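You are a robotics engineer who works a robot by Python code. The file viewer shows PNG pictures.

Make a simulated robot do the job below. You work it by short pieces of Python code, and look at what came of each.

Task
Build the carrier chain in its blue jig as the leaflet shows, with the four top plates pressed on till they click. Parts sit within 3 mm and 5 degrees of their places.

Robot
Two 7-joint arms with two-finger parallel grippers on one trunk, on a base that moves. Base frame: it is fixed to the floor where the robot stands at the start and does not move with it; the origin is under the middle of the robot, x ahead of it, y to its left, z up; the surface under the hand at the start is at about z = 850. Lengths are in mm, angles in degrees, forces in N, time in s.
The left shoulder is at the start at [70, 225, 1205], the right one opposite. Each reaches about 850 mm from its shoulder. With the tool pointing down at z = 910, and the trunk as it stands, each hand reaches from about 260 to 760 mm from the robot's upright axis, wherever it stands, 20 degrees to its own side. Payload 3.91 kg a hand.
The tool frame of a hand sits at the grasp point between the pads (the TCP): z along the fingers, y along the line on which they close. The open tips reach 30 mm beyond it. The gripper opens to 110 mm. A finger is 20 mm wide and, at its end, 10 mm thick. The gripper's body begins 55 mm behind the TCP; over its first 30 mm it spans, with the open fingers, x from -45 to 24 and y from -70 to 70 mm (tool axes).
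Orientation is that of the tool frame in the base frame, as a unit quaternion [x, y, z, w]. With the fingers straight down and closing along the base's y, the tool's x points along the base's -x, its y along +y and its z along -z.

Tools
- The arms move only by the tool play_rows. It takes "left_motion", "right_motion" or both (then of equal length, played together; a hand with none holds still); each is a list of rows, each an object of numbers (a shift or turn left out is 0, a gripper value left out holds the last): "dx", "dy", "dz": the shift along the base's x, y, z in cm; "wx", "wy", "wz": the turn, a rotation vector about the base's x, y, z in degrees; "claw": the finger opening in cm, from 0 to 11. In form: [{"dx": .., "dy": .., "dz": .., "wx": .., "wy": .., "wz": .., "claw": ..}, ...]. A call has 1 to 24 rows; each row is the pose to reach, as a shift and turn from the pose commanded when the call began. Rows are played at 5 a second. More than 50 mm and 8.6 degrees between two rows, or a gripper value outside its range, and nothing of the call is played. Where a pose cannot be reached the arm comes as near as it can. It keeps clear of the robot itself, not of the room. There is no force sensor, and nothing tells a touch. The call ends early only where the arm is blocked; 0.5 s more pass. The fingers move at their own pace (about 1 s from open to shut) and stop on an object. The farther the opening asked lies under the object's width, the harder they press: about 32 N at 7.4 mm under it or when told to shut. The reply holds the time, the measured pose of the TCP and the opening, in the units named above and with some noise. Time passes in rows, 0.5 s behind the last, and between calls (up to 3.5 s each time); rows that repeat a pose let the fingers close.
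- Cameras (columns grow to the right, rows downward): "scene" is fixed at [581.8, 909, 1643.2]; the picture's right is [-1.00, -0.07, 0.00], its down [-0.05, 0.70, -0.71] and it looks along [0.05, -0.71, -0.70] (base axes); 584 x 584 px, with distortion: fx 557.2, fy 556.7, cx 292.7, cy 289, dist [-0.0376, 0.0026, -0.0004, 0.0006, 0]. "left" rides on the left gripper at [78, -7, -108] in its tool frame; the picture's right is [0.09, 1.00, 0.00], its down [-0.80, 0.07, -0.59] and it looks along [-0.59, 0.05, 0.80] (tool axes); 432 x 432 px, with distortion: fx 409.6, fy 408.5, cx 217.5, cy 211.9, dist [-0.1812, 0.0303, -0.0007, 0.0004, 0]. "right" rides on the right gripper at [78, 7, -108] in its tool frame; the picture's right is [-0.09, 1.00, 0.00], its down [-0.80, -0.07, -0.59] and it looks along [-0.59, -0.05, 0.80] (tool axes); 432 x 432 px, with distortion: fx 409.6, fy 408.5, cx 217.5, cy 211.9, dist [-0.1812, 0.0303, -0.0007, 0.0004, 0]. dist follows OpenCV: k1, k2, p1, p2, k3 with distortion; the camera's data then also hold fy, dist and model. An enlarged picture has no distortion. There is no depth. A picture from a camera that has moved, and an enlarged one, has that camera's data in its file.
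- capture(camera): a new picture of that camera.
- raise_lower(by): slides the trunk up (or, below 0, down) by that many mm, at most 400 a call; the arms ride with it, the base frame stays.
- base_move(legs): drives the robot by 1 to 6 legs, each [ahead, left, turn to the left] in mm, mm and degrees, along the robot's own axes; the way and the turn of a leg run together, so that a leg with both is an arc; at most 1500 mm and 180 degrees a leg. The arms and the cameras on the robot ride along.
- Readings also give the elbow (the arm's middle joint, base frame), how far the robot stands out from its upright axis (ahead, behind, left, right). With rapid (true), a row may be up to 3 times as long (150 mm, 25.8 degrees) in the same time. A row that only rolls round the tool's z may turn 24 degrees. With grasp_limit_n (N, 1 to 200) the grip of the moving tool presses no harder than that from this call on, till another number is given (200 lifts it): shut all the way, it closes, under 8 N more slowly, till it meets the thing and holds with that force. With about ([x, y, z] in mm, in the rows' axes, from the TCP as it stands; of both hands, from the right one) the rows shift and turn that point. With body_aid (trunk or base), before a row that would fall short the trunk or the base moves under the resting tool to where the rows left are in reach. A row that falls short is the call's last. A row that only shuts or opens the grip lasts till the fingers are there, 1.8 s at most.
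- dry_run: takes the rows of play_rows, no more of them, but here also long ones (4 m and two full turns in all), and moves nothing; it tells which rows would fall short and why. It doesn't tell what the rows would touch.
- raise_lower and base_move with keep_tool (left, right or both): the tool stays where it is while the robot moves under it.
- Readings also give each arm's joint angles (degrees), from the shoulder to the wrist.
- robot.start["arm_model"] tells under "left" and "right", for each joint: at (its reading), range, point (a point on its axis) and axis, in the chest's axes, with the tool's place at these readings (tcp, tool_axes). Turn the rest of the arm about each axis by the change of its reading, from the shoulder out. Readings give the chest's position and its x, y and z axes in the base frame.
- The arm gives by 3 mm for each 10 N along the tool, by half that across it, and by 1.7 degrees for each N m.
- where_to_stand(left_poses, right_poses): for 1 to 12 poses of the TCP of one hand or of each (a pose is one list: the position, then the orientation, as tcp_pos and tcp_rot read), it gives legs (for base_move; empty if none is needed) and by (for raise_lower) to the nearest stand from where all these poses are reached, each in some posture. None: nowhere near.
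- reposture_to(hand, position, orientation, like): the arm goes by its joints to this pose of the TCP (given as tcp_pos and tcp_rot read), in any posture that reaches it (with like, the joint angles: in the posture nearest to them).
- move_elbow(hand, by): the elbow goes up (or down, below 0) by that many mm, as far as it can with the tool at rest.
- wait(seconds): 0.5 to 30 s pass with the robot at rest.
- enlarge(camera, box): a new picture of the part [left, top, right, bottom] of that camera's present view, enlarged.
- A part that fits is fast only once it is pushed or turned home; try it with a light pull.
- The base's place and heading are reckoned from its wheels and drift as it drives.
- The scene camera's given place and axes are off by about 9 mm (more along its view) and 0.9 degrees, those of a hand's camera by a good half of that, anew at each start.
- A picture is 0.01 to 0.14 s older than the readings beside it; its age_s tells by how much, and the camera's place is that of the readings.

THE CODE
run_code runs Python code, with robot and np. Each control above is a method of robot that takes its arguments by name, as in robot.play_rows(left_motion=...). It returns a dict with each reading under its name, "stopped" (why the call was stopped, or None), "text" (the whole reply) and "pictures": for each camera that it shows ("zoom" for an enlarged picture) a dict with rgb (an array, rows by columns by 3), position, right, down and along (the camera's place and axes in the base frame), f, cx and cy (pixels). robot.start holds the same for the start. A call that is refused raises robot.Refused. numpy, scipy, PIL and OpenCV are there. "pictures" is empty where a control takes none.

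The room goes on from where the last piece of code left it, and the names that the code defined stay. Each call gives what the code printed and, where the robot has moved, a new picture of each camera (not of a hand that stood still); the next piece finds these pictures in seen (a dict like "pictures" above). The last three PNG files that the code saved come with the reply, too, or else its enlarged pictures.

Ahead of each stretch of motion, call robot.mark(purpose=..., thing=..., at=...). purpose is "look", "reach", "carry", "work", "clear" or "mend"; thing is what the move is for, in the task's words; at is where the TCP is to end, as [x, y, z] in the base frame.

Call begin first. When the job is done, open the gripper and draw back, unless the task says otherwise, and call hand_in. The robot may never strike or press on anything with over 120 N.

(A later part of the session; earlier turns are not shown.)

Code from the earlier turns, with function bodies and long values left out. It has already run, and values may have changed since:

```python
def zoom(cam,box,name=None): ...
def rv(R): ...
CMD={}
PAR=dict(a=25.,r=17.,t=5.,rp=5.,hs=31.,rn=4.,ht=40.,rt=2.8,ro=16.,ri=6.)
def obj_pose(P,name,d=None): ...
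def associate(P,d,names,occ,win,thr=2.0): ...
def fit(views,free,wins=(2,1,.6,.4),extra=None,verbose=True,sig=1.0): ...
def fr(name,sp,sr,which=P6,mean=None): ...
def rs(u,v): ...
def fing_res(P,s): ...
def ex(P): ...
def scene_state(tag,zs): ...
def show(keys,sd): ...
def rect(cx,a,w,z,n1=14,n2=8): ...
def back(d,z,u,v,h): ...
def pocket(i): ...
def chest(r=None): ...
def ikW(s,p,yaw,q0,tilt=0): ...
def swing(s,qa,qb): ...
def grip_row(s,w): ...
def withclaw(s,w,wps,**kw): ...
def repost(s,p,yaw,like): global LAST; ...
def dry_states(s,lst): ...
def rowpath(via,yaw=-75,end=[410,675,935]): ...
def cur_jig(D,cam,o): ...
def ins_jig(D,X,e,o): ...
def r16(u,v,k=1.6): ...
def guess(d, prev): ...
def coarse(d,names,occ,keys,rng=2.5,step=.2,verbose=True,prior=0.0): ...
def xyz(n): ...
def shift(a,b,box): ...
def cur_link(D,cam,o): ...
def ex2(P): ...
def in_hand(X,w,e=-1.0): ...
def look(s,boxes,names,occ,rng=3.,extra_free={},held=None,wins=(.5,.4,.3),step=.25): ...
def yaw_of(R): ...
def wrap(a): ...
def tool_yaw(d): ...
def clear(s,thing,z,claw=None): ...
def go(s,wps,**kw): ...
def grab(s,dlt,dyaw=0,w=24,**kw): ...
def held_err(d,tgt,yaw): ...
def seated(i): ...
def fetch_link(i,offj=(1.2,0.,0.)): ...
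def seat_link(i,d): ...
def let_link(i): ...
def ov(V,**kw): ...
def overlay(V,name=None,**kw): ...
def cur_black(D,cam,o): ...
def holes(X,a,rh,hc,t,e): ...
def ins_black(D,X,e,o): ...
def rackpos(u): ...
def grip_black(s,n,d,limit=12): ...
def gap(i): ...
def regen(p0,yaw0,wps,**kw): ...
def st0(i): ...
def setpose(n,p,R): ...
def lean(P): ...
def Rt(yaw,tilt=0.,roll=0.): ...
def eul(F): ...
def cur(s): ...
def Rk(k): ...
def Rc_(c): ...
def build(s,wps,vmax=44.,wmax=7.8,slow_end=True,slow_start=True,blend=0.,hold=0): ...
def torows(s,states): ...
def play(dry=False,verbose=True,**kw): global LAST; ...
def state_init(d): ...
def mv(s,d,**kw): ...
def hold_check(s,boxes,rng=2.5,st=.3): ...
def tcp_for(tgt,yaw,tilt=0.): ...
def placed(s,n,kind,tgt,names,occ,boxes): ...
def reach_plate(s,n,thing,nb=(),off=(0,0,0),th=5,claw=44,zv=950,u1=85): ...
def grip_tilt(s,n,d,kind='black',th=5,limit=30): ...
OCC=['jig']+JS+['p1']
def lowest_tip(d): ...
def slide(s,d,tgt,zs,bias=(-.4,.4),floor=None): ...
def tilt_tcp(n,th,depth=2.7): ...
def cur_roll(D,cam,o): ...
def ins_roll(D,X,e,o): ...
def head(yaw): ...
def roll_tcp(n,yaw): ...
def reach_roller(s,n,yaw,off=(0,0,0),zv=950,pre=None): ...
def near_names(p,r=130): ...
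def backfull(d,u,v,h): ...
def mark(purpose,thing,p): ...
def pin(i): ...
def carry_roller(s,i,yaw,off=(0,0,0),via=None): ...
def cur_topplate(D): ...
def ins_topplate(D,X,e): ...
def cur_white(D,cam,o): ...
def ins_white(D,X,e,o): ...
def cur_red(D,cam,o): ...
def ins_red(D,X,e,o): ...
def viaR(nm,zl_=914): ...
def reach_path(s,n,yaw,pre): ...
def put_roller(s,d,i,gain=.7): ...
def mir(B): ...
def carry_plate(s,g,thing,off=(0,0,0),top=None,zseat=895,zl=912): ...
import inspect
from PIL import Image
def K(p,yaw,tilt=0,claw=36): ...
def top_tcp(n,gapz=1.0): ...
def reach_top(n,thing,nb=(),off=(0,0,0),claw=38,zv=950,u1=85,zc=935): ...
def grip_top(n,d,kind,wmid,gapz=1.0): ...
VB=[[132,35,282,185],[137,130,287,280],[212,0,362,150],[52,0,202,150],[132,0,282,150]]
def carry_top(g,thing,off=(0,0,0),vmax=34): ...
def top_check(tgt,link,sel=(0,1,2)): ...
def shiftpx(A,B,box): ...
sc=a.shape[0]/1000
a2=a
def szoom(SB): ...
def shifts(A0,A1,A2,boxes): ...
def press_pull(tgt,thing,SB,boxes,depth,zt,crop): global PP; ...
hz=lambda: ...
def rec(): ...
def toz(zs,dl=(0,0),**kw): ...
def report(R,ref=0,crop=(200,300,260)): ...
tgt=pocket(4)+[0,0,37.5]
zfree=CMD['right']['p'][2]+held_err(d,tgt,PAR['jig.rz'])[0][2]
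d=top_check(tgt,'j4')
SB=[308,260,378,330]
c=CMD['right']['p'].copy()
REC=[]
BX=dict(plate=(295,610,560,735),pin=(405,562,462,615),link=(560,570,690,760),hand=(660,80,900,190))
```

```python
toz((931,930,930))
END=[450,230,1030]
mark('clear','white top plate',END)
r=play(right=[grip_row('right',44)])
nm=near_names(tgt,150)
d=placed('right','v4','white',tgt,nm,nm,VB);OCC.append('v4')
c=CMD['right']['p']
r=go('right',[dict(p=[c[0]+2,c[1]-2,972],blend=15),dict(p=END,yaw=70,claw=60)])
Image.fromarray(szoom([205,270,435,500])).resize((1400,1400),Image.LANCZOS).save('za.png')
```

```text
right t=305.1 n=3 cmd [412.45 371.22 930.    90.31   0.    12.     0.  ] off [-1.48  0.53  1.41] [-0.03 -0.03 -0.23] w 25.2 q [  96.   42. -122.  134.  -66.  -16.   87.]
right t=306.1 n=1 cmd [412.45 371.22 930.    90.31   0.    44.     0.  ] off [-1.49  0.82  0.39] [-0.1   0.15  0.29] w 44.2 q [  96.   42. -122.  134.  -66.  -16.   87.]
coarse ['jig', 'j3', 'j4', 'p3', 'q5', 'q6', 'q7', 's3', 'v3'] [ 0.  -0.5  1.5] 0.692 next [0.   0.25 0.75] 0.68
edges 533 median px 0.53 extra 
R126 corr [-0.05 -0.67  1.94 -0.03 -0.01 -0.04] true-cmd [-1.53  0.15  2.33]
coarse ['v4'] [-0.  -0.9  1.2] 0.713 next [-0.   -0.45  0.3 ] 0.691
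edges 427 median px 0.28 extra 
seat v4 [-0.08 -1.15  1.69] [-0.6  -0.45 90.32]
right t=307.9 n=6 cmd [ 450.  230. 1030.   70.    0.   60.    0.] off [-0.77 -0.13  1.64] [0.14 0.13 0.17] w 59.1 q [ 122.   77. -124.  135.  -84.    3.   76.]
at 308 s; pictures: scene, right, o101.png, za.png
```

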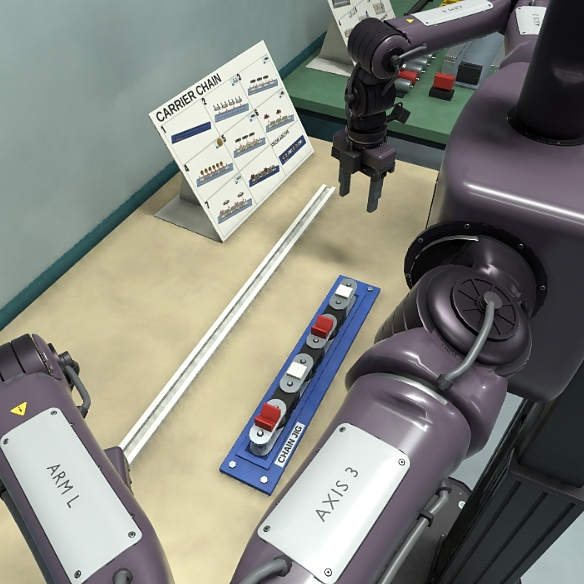

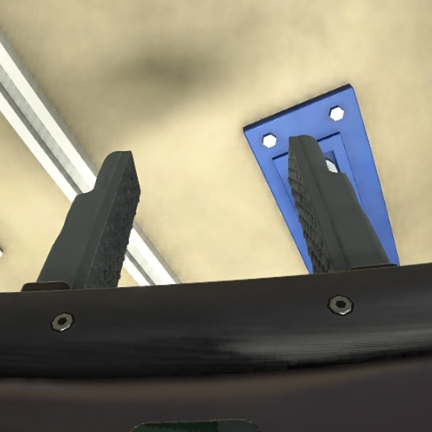

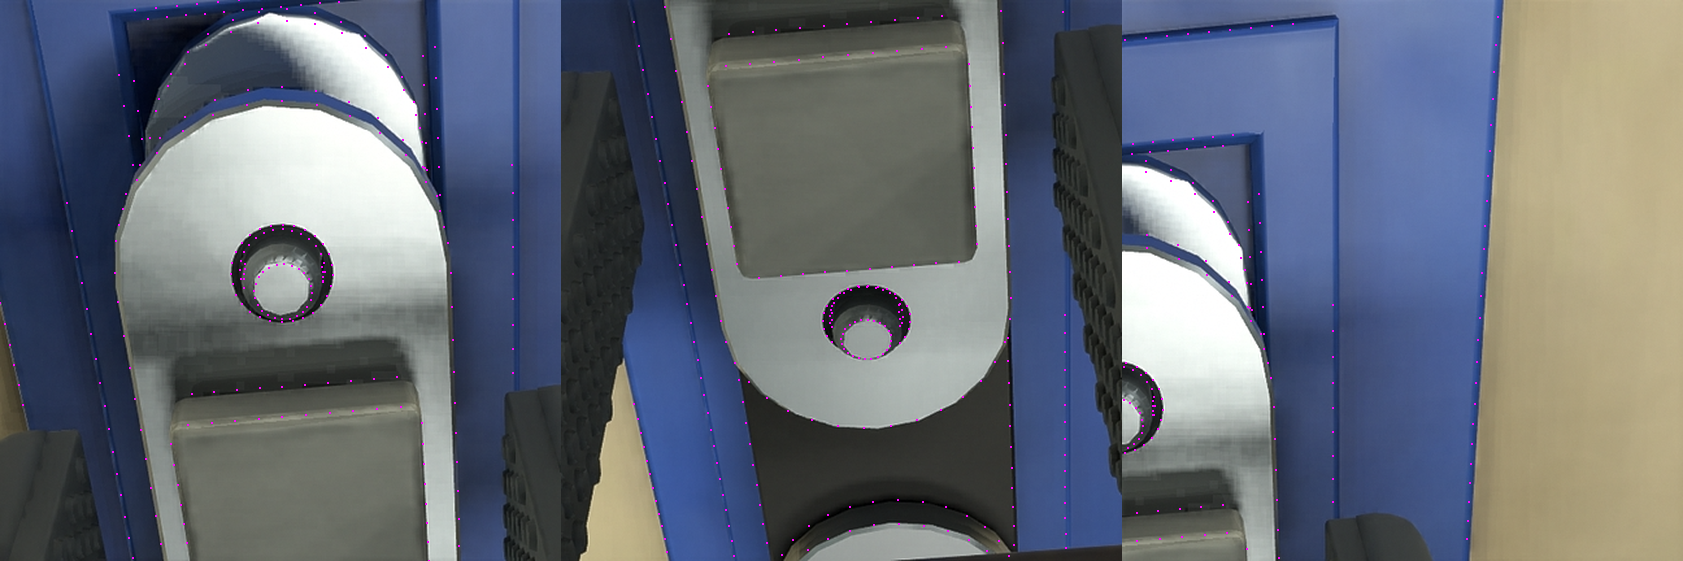

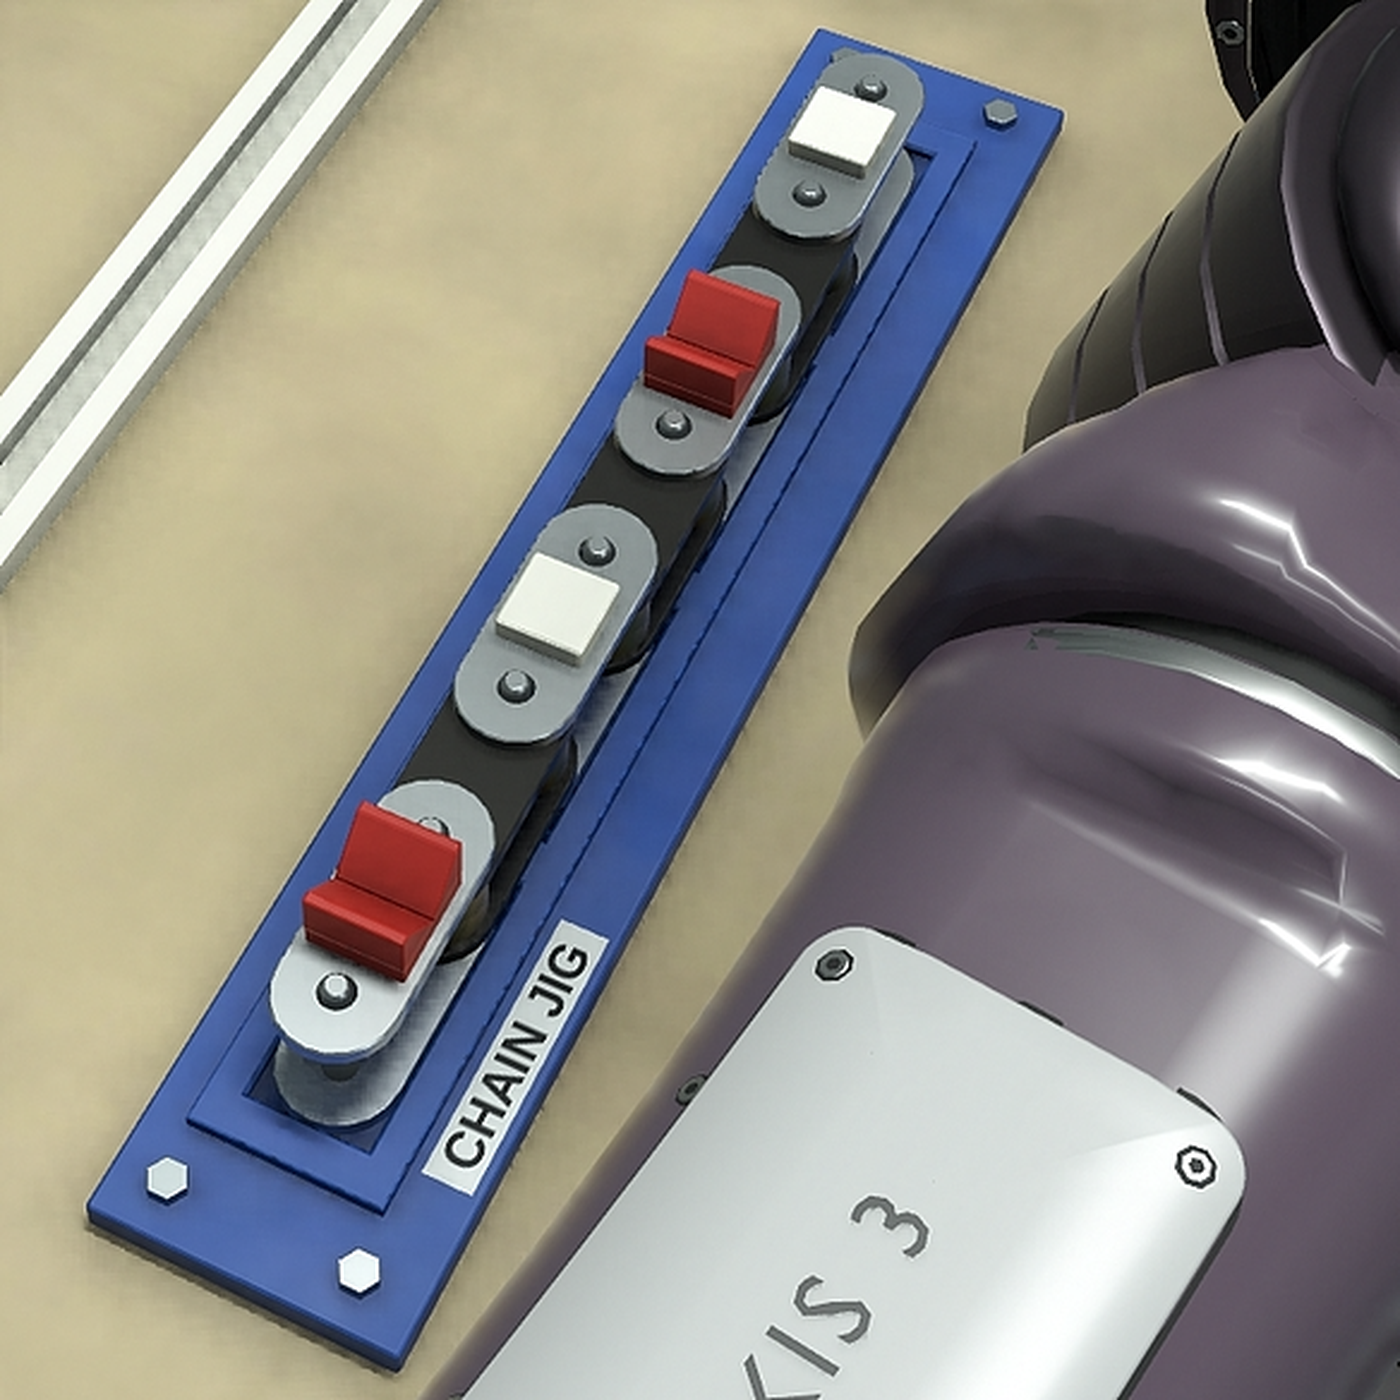

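```python
A=szoom(SB)
for k in('plate','pin','link'):print('v4 now vs pressed',k,shiftpx(REC[1][1],A,[int(v*sc) for v in BX[k]]))
Bs=[[235,390,305,460],[262,335,332,405],[287,295,357,365],[308,260,378,330]]
ims=[szoom(b) for b in Bs]
print('v1 now vs pressed',shiftpx(a2,ims[0],[int(v*sc) for v in (200,600,540,800)]),shiftpx(a2,ims[0],[int(v*sc) for v in (230,860,460,945)]))
Image.fromarray(np.vstack([np.hstack(ims[:2]),np.hstack(ims[2:])])).resize((1600,1600),Image.LANCZOS).save('za.png')
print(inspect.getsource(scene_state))
ds=scene_state('S2',[zoom('scene',b) for b in Bs])
keep=dict(PAR)
fit([(ds,['jig'],OCC)],fr('S2.',.5,.03),wins=(.8,.5,.4),sig=2)
for n,i in(('v1',1),('v2',2),('v3',3),('v4',4)):
    fit([(ds,[n],OCC)],{**fr(n+'.',1.5,1,('x','z','rz')),**fr(n+'.',.4,1,('y',))},wins=(1,.6,.4),sig=2)
    print(n,obj_pose(PAR,n)[0]-pocket(i)-[0,0,37.5],round(PAR[n+'.rz']-PAR['jig.rz'],2))
PAR.update(keep)
```

```text
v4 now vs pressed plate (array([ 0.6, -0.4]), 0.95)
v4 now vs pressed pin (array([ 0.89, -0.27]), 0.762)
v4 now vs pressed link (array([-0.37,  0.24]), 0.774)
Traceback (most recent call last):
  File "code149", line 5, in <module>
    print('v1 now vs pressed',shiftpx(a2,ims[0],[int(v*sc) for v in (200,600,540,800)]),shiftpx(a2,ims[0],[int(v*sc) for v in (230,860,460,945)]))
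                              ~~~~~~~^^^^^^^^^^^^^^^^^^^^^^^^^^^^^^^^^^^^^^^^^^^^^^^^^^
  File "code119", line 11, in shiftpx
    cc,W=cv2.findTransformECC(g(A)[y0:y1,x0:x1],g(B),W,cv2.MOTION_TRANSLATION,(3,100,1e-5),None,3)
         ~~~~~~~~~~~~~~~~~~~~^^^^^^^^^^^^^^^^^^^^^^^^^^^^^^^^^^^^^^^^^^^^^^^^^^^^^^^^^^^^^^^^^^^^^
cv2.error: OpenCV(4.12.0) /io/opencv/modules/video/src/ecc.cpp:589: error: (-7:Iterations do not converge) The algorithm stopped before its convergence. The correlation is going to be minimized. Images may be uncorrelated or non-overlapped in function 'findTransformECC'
at 308 s; pictures: 1455_zoom.png, 1456_zoom.png, 1457_zoom.png
```

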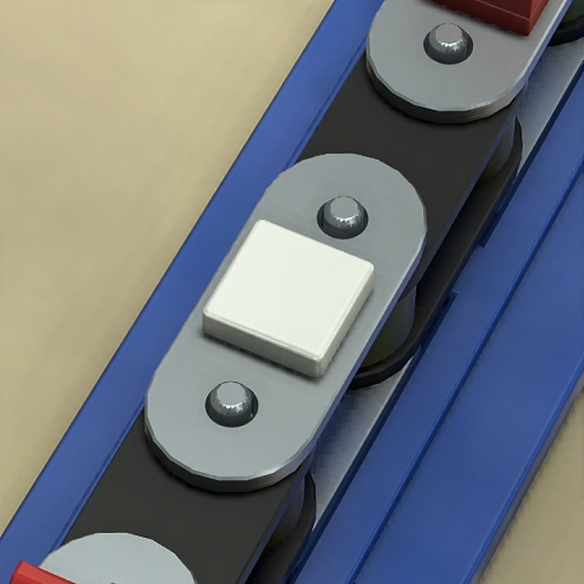

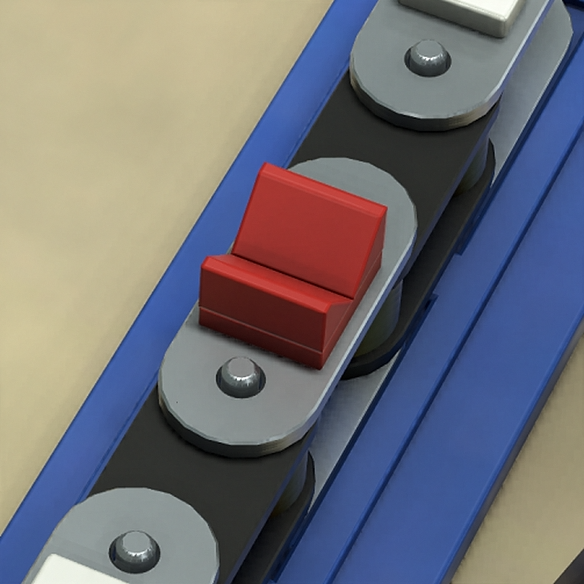

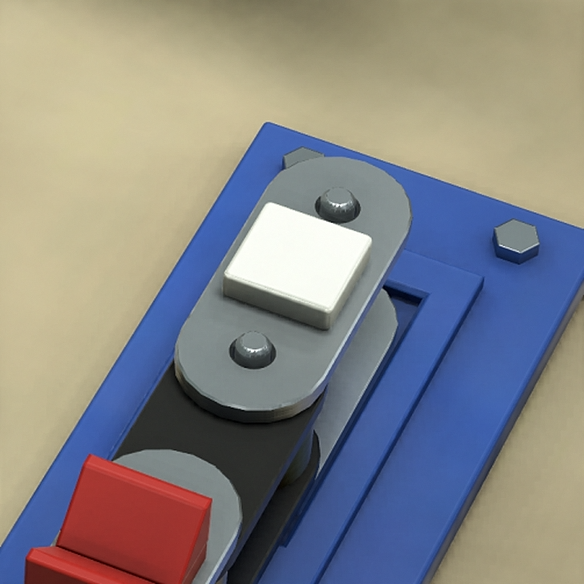

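```python
Image.fromarray(np.hstack([a2,ims[0]])).resize((1600,800),Image.LANCZOS).save('za.png')
keep=dict(PAR)
try:
    ds=scene_state('S2',[zoom('scene',b) for b in Bs])
    fit([(ds,['jig'],OCC)],fr('S2.',.5,.03),wins=(.8,.5,.4),sig=2)
    for n,i in(('v1',1),('v2',2),('v3',3),('v4',4)):
        fit([(ds,[n],OCC)],{**fr(n+'.',1.5,1,('x','z','rz')),**fr(n+'.',.4,1,('y',))},wins=(1,.6,.4),sig=2)
        print(n,obj_pose(PAR,n)[0]-pocket(i)-[0,0,37.5],round(PAR[n+'.rz']-PAR['jig.rz'],2))
finally:PAR.update(keep)
```

```text
edges 759 median px 0.67 extra 
edges 249 median px 0.6 extra 
v1 [-0.01  0.18 -0.93] 0.32
edges 312 median px 0.5 extra 
v2 [ 0.06  0.21 -0.16] 0.09
edges 399 median px 0.51 extra 
v3 [-0.41  0.28  0.03] 0.04
edges 340 median px 0.47 extra 
v4 [0.17 0.17 0.3 ] 0.25
at 308 s; pictures: za.png
```

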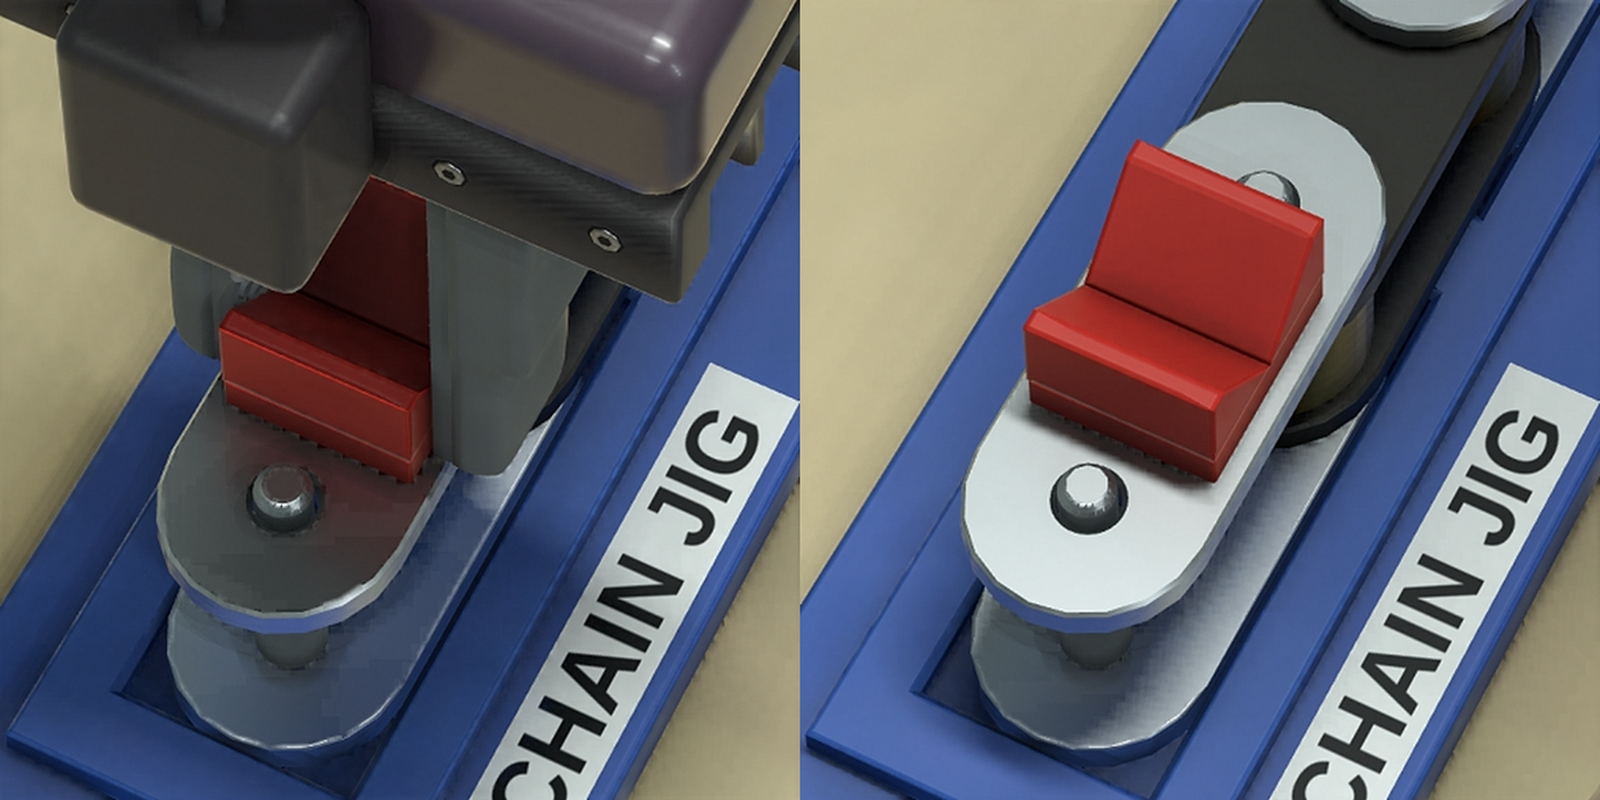

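Request:
hand_in()

```text
Handed in.
```

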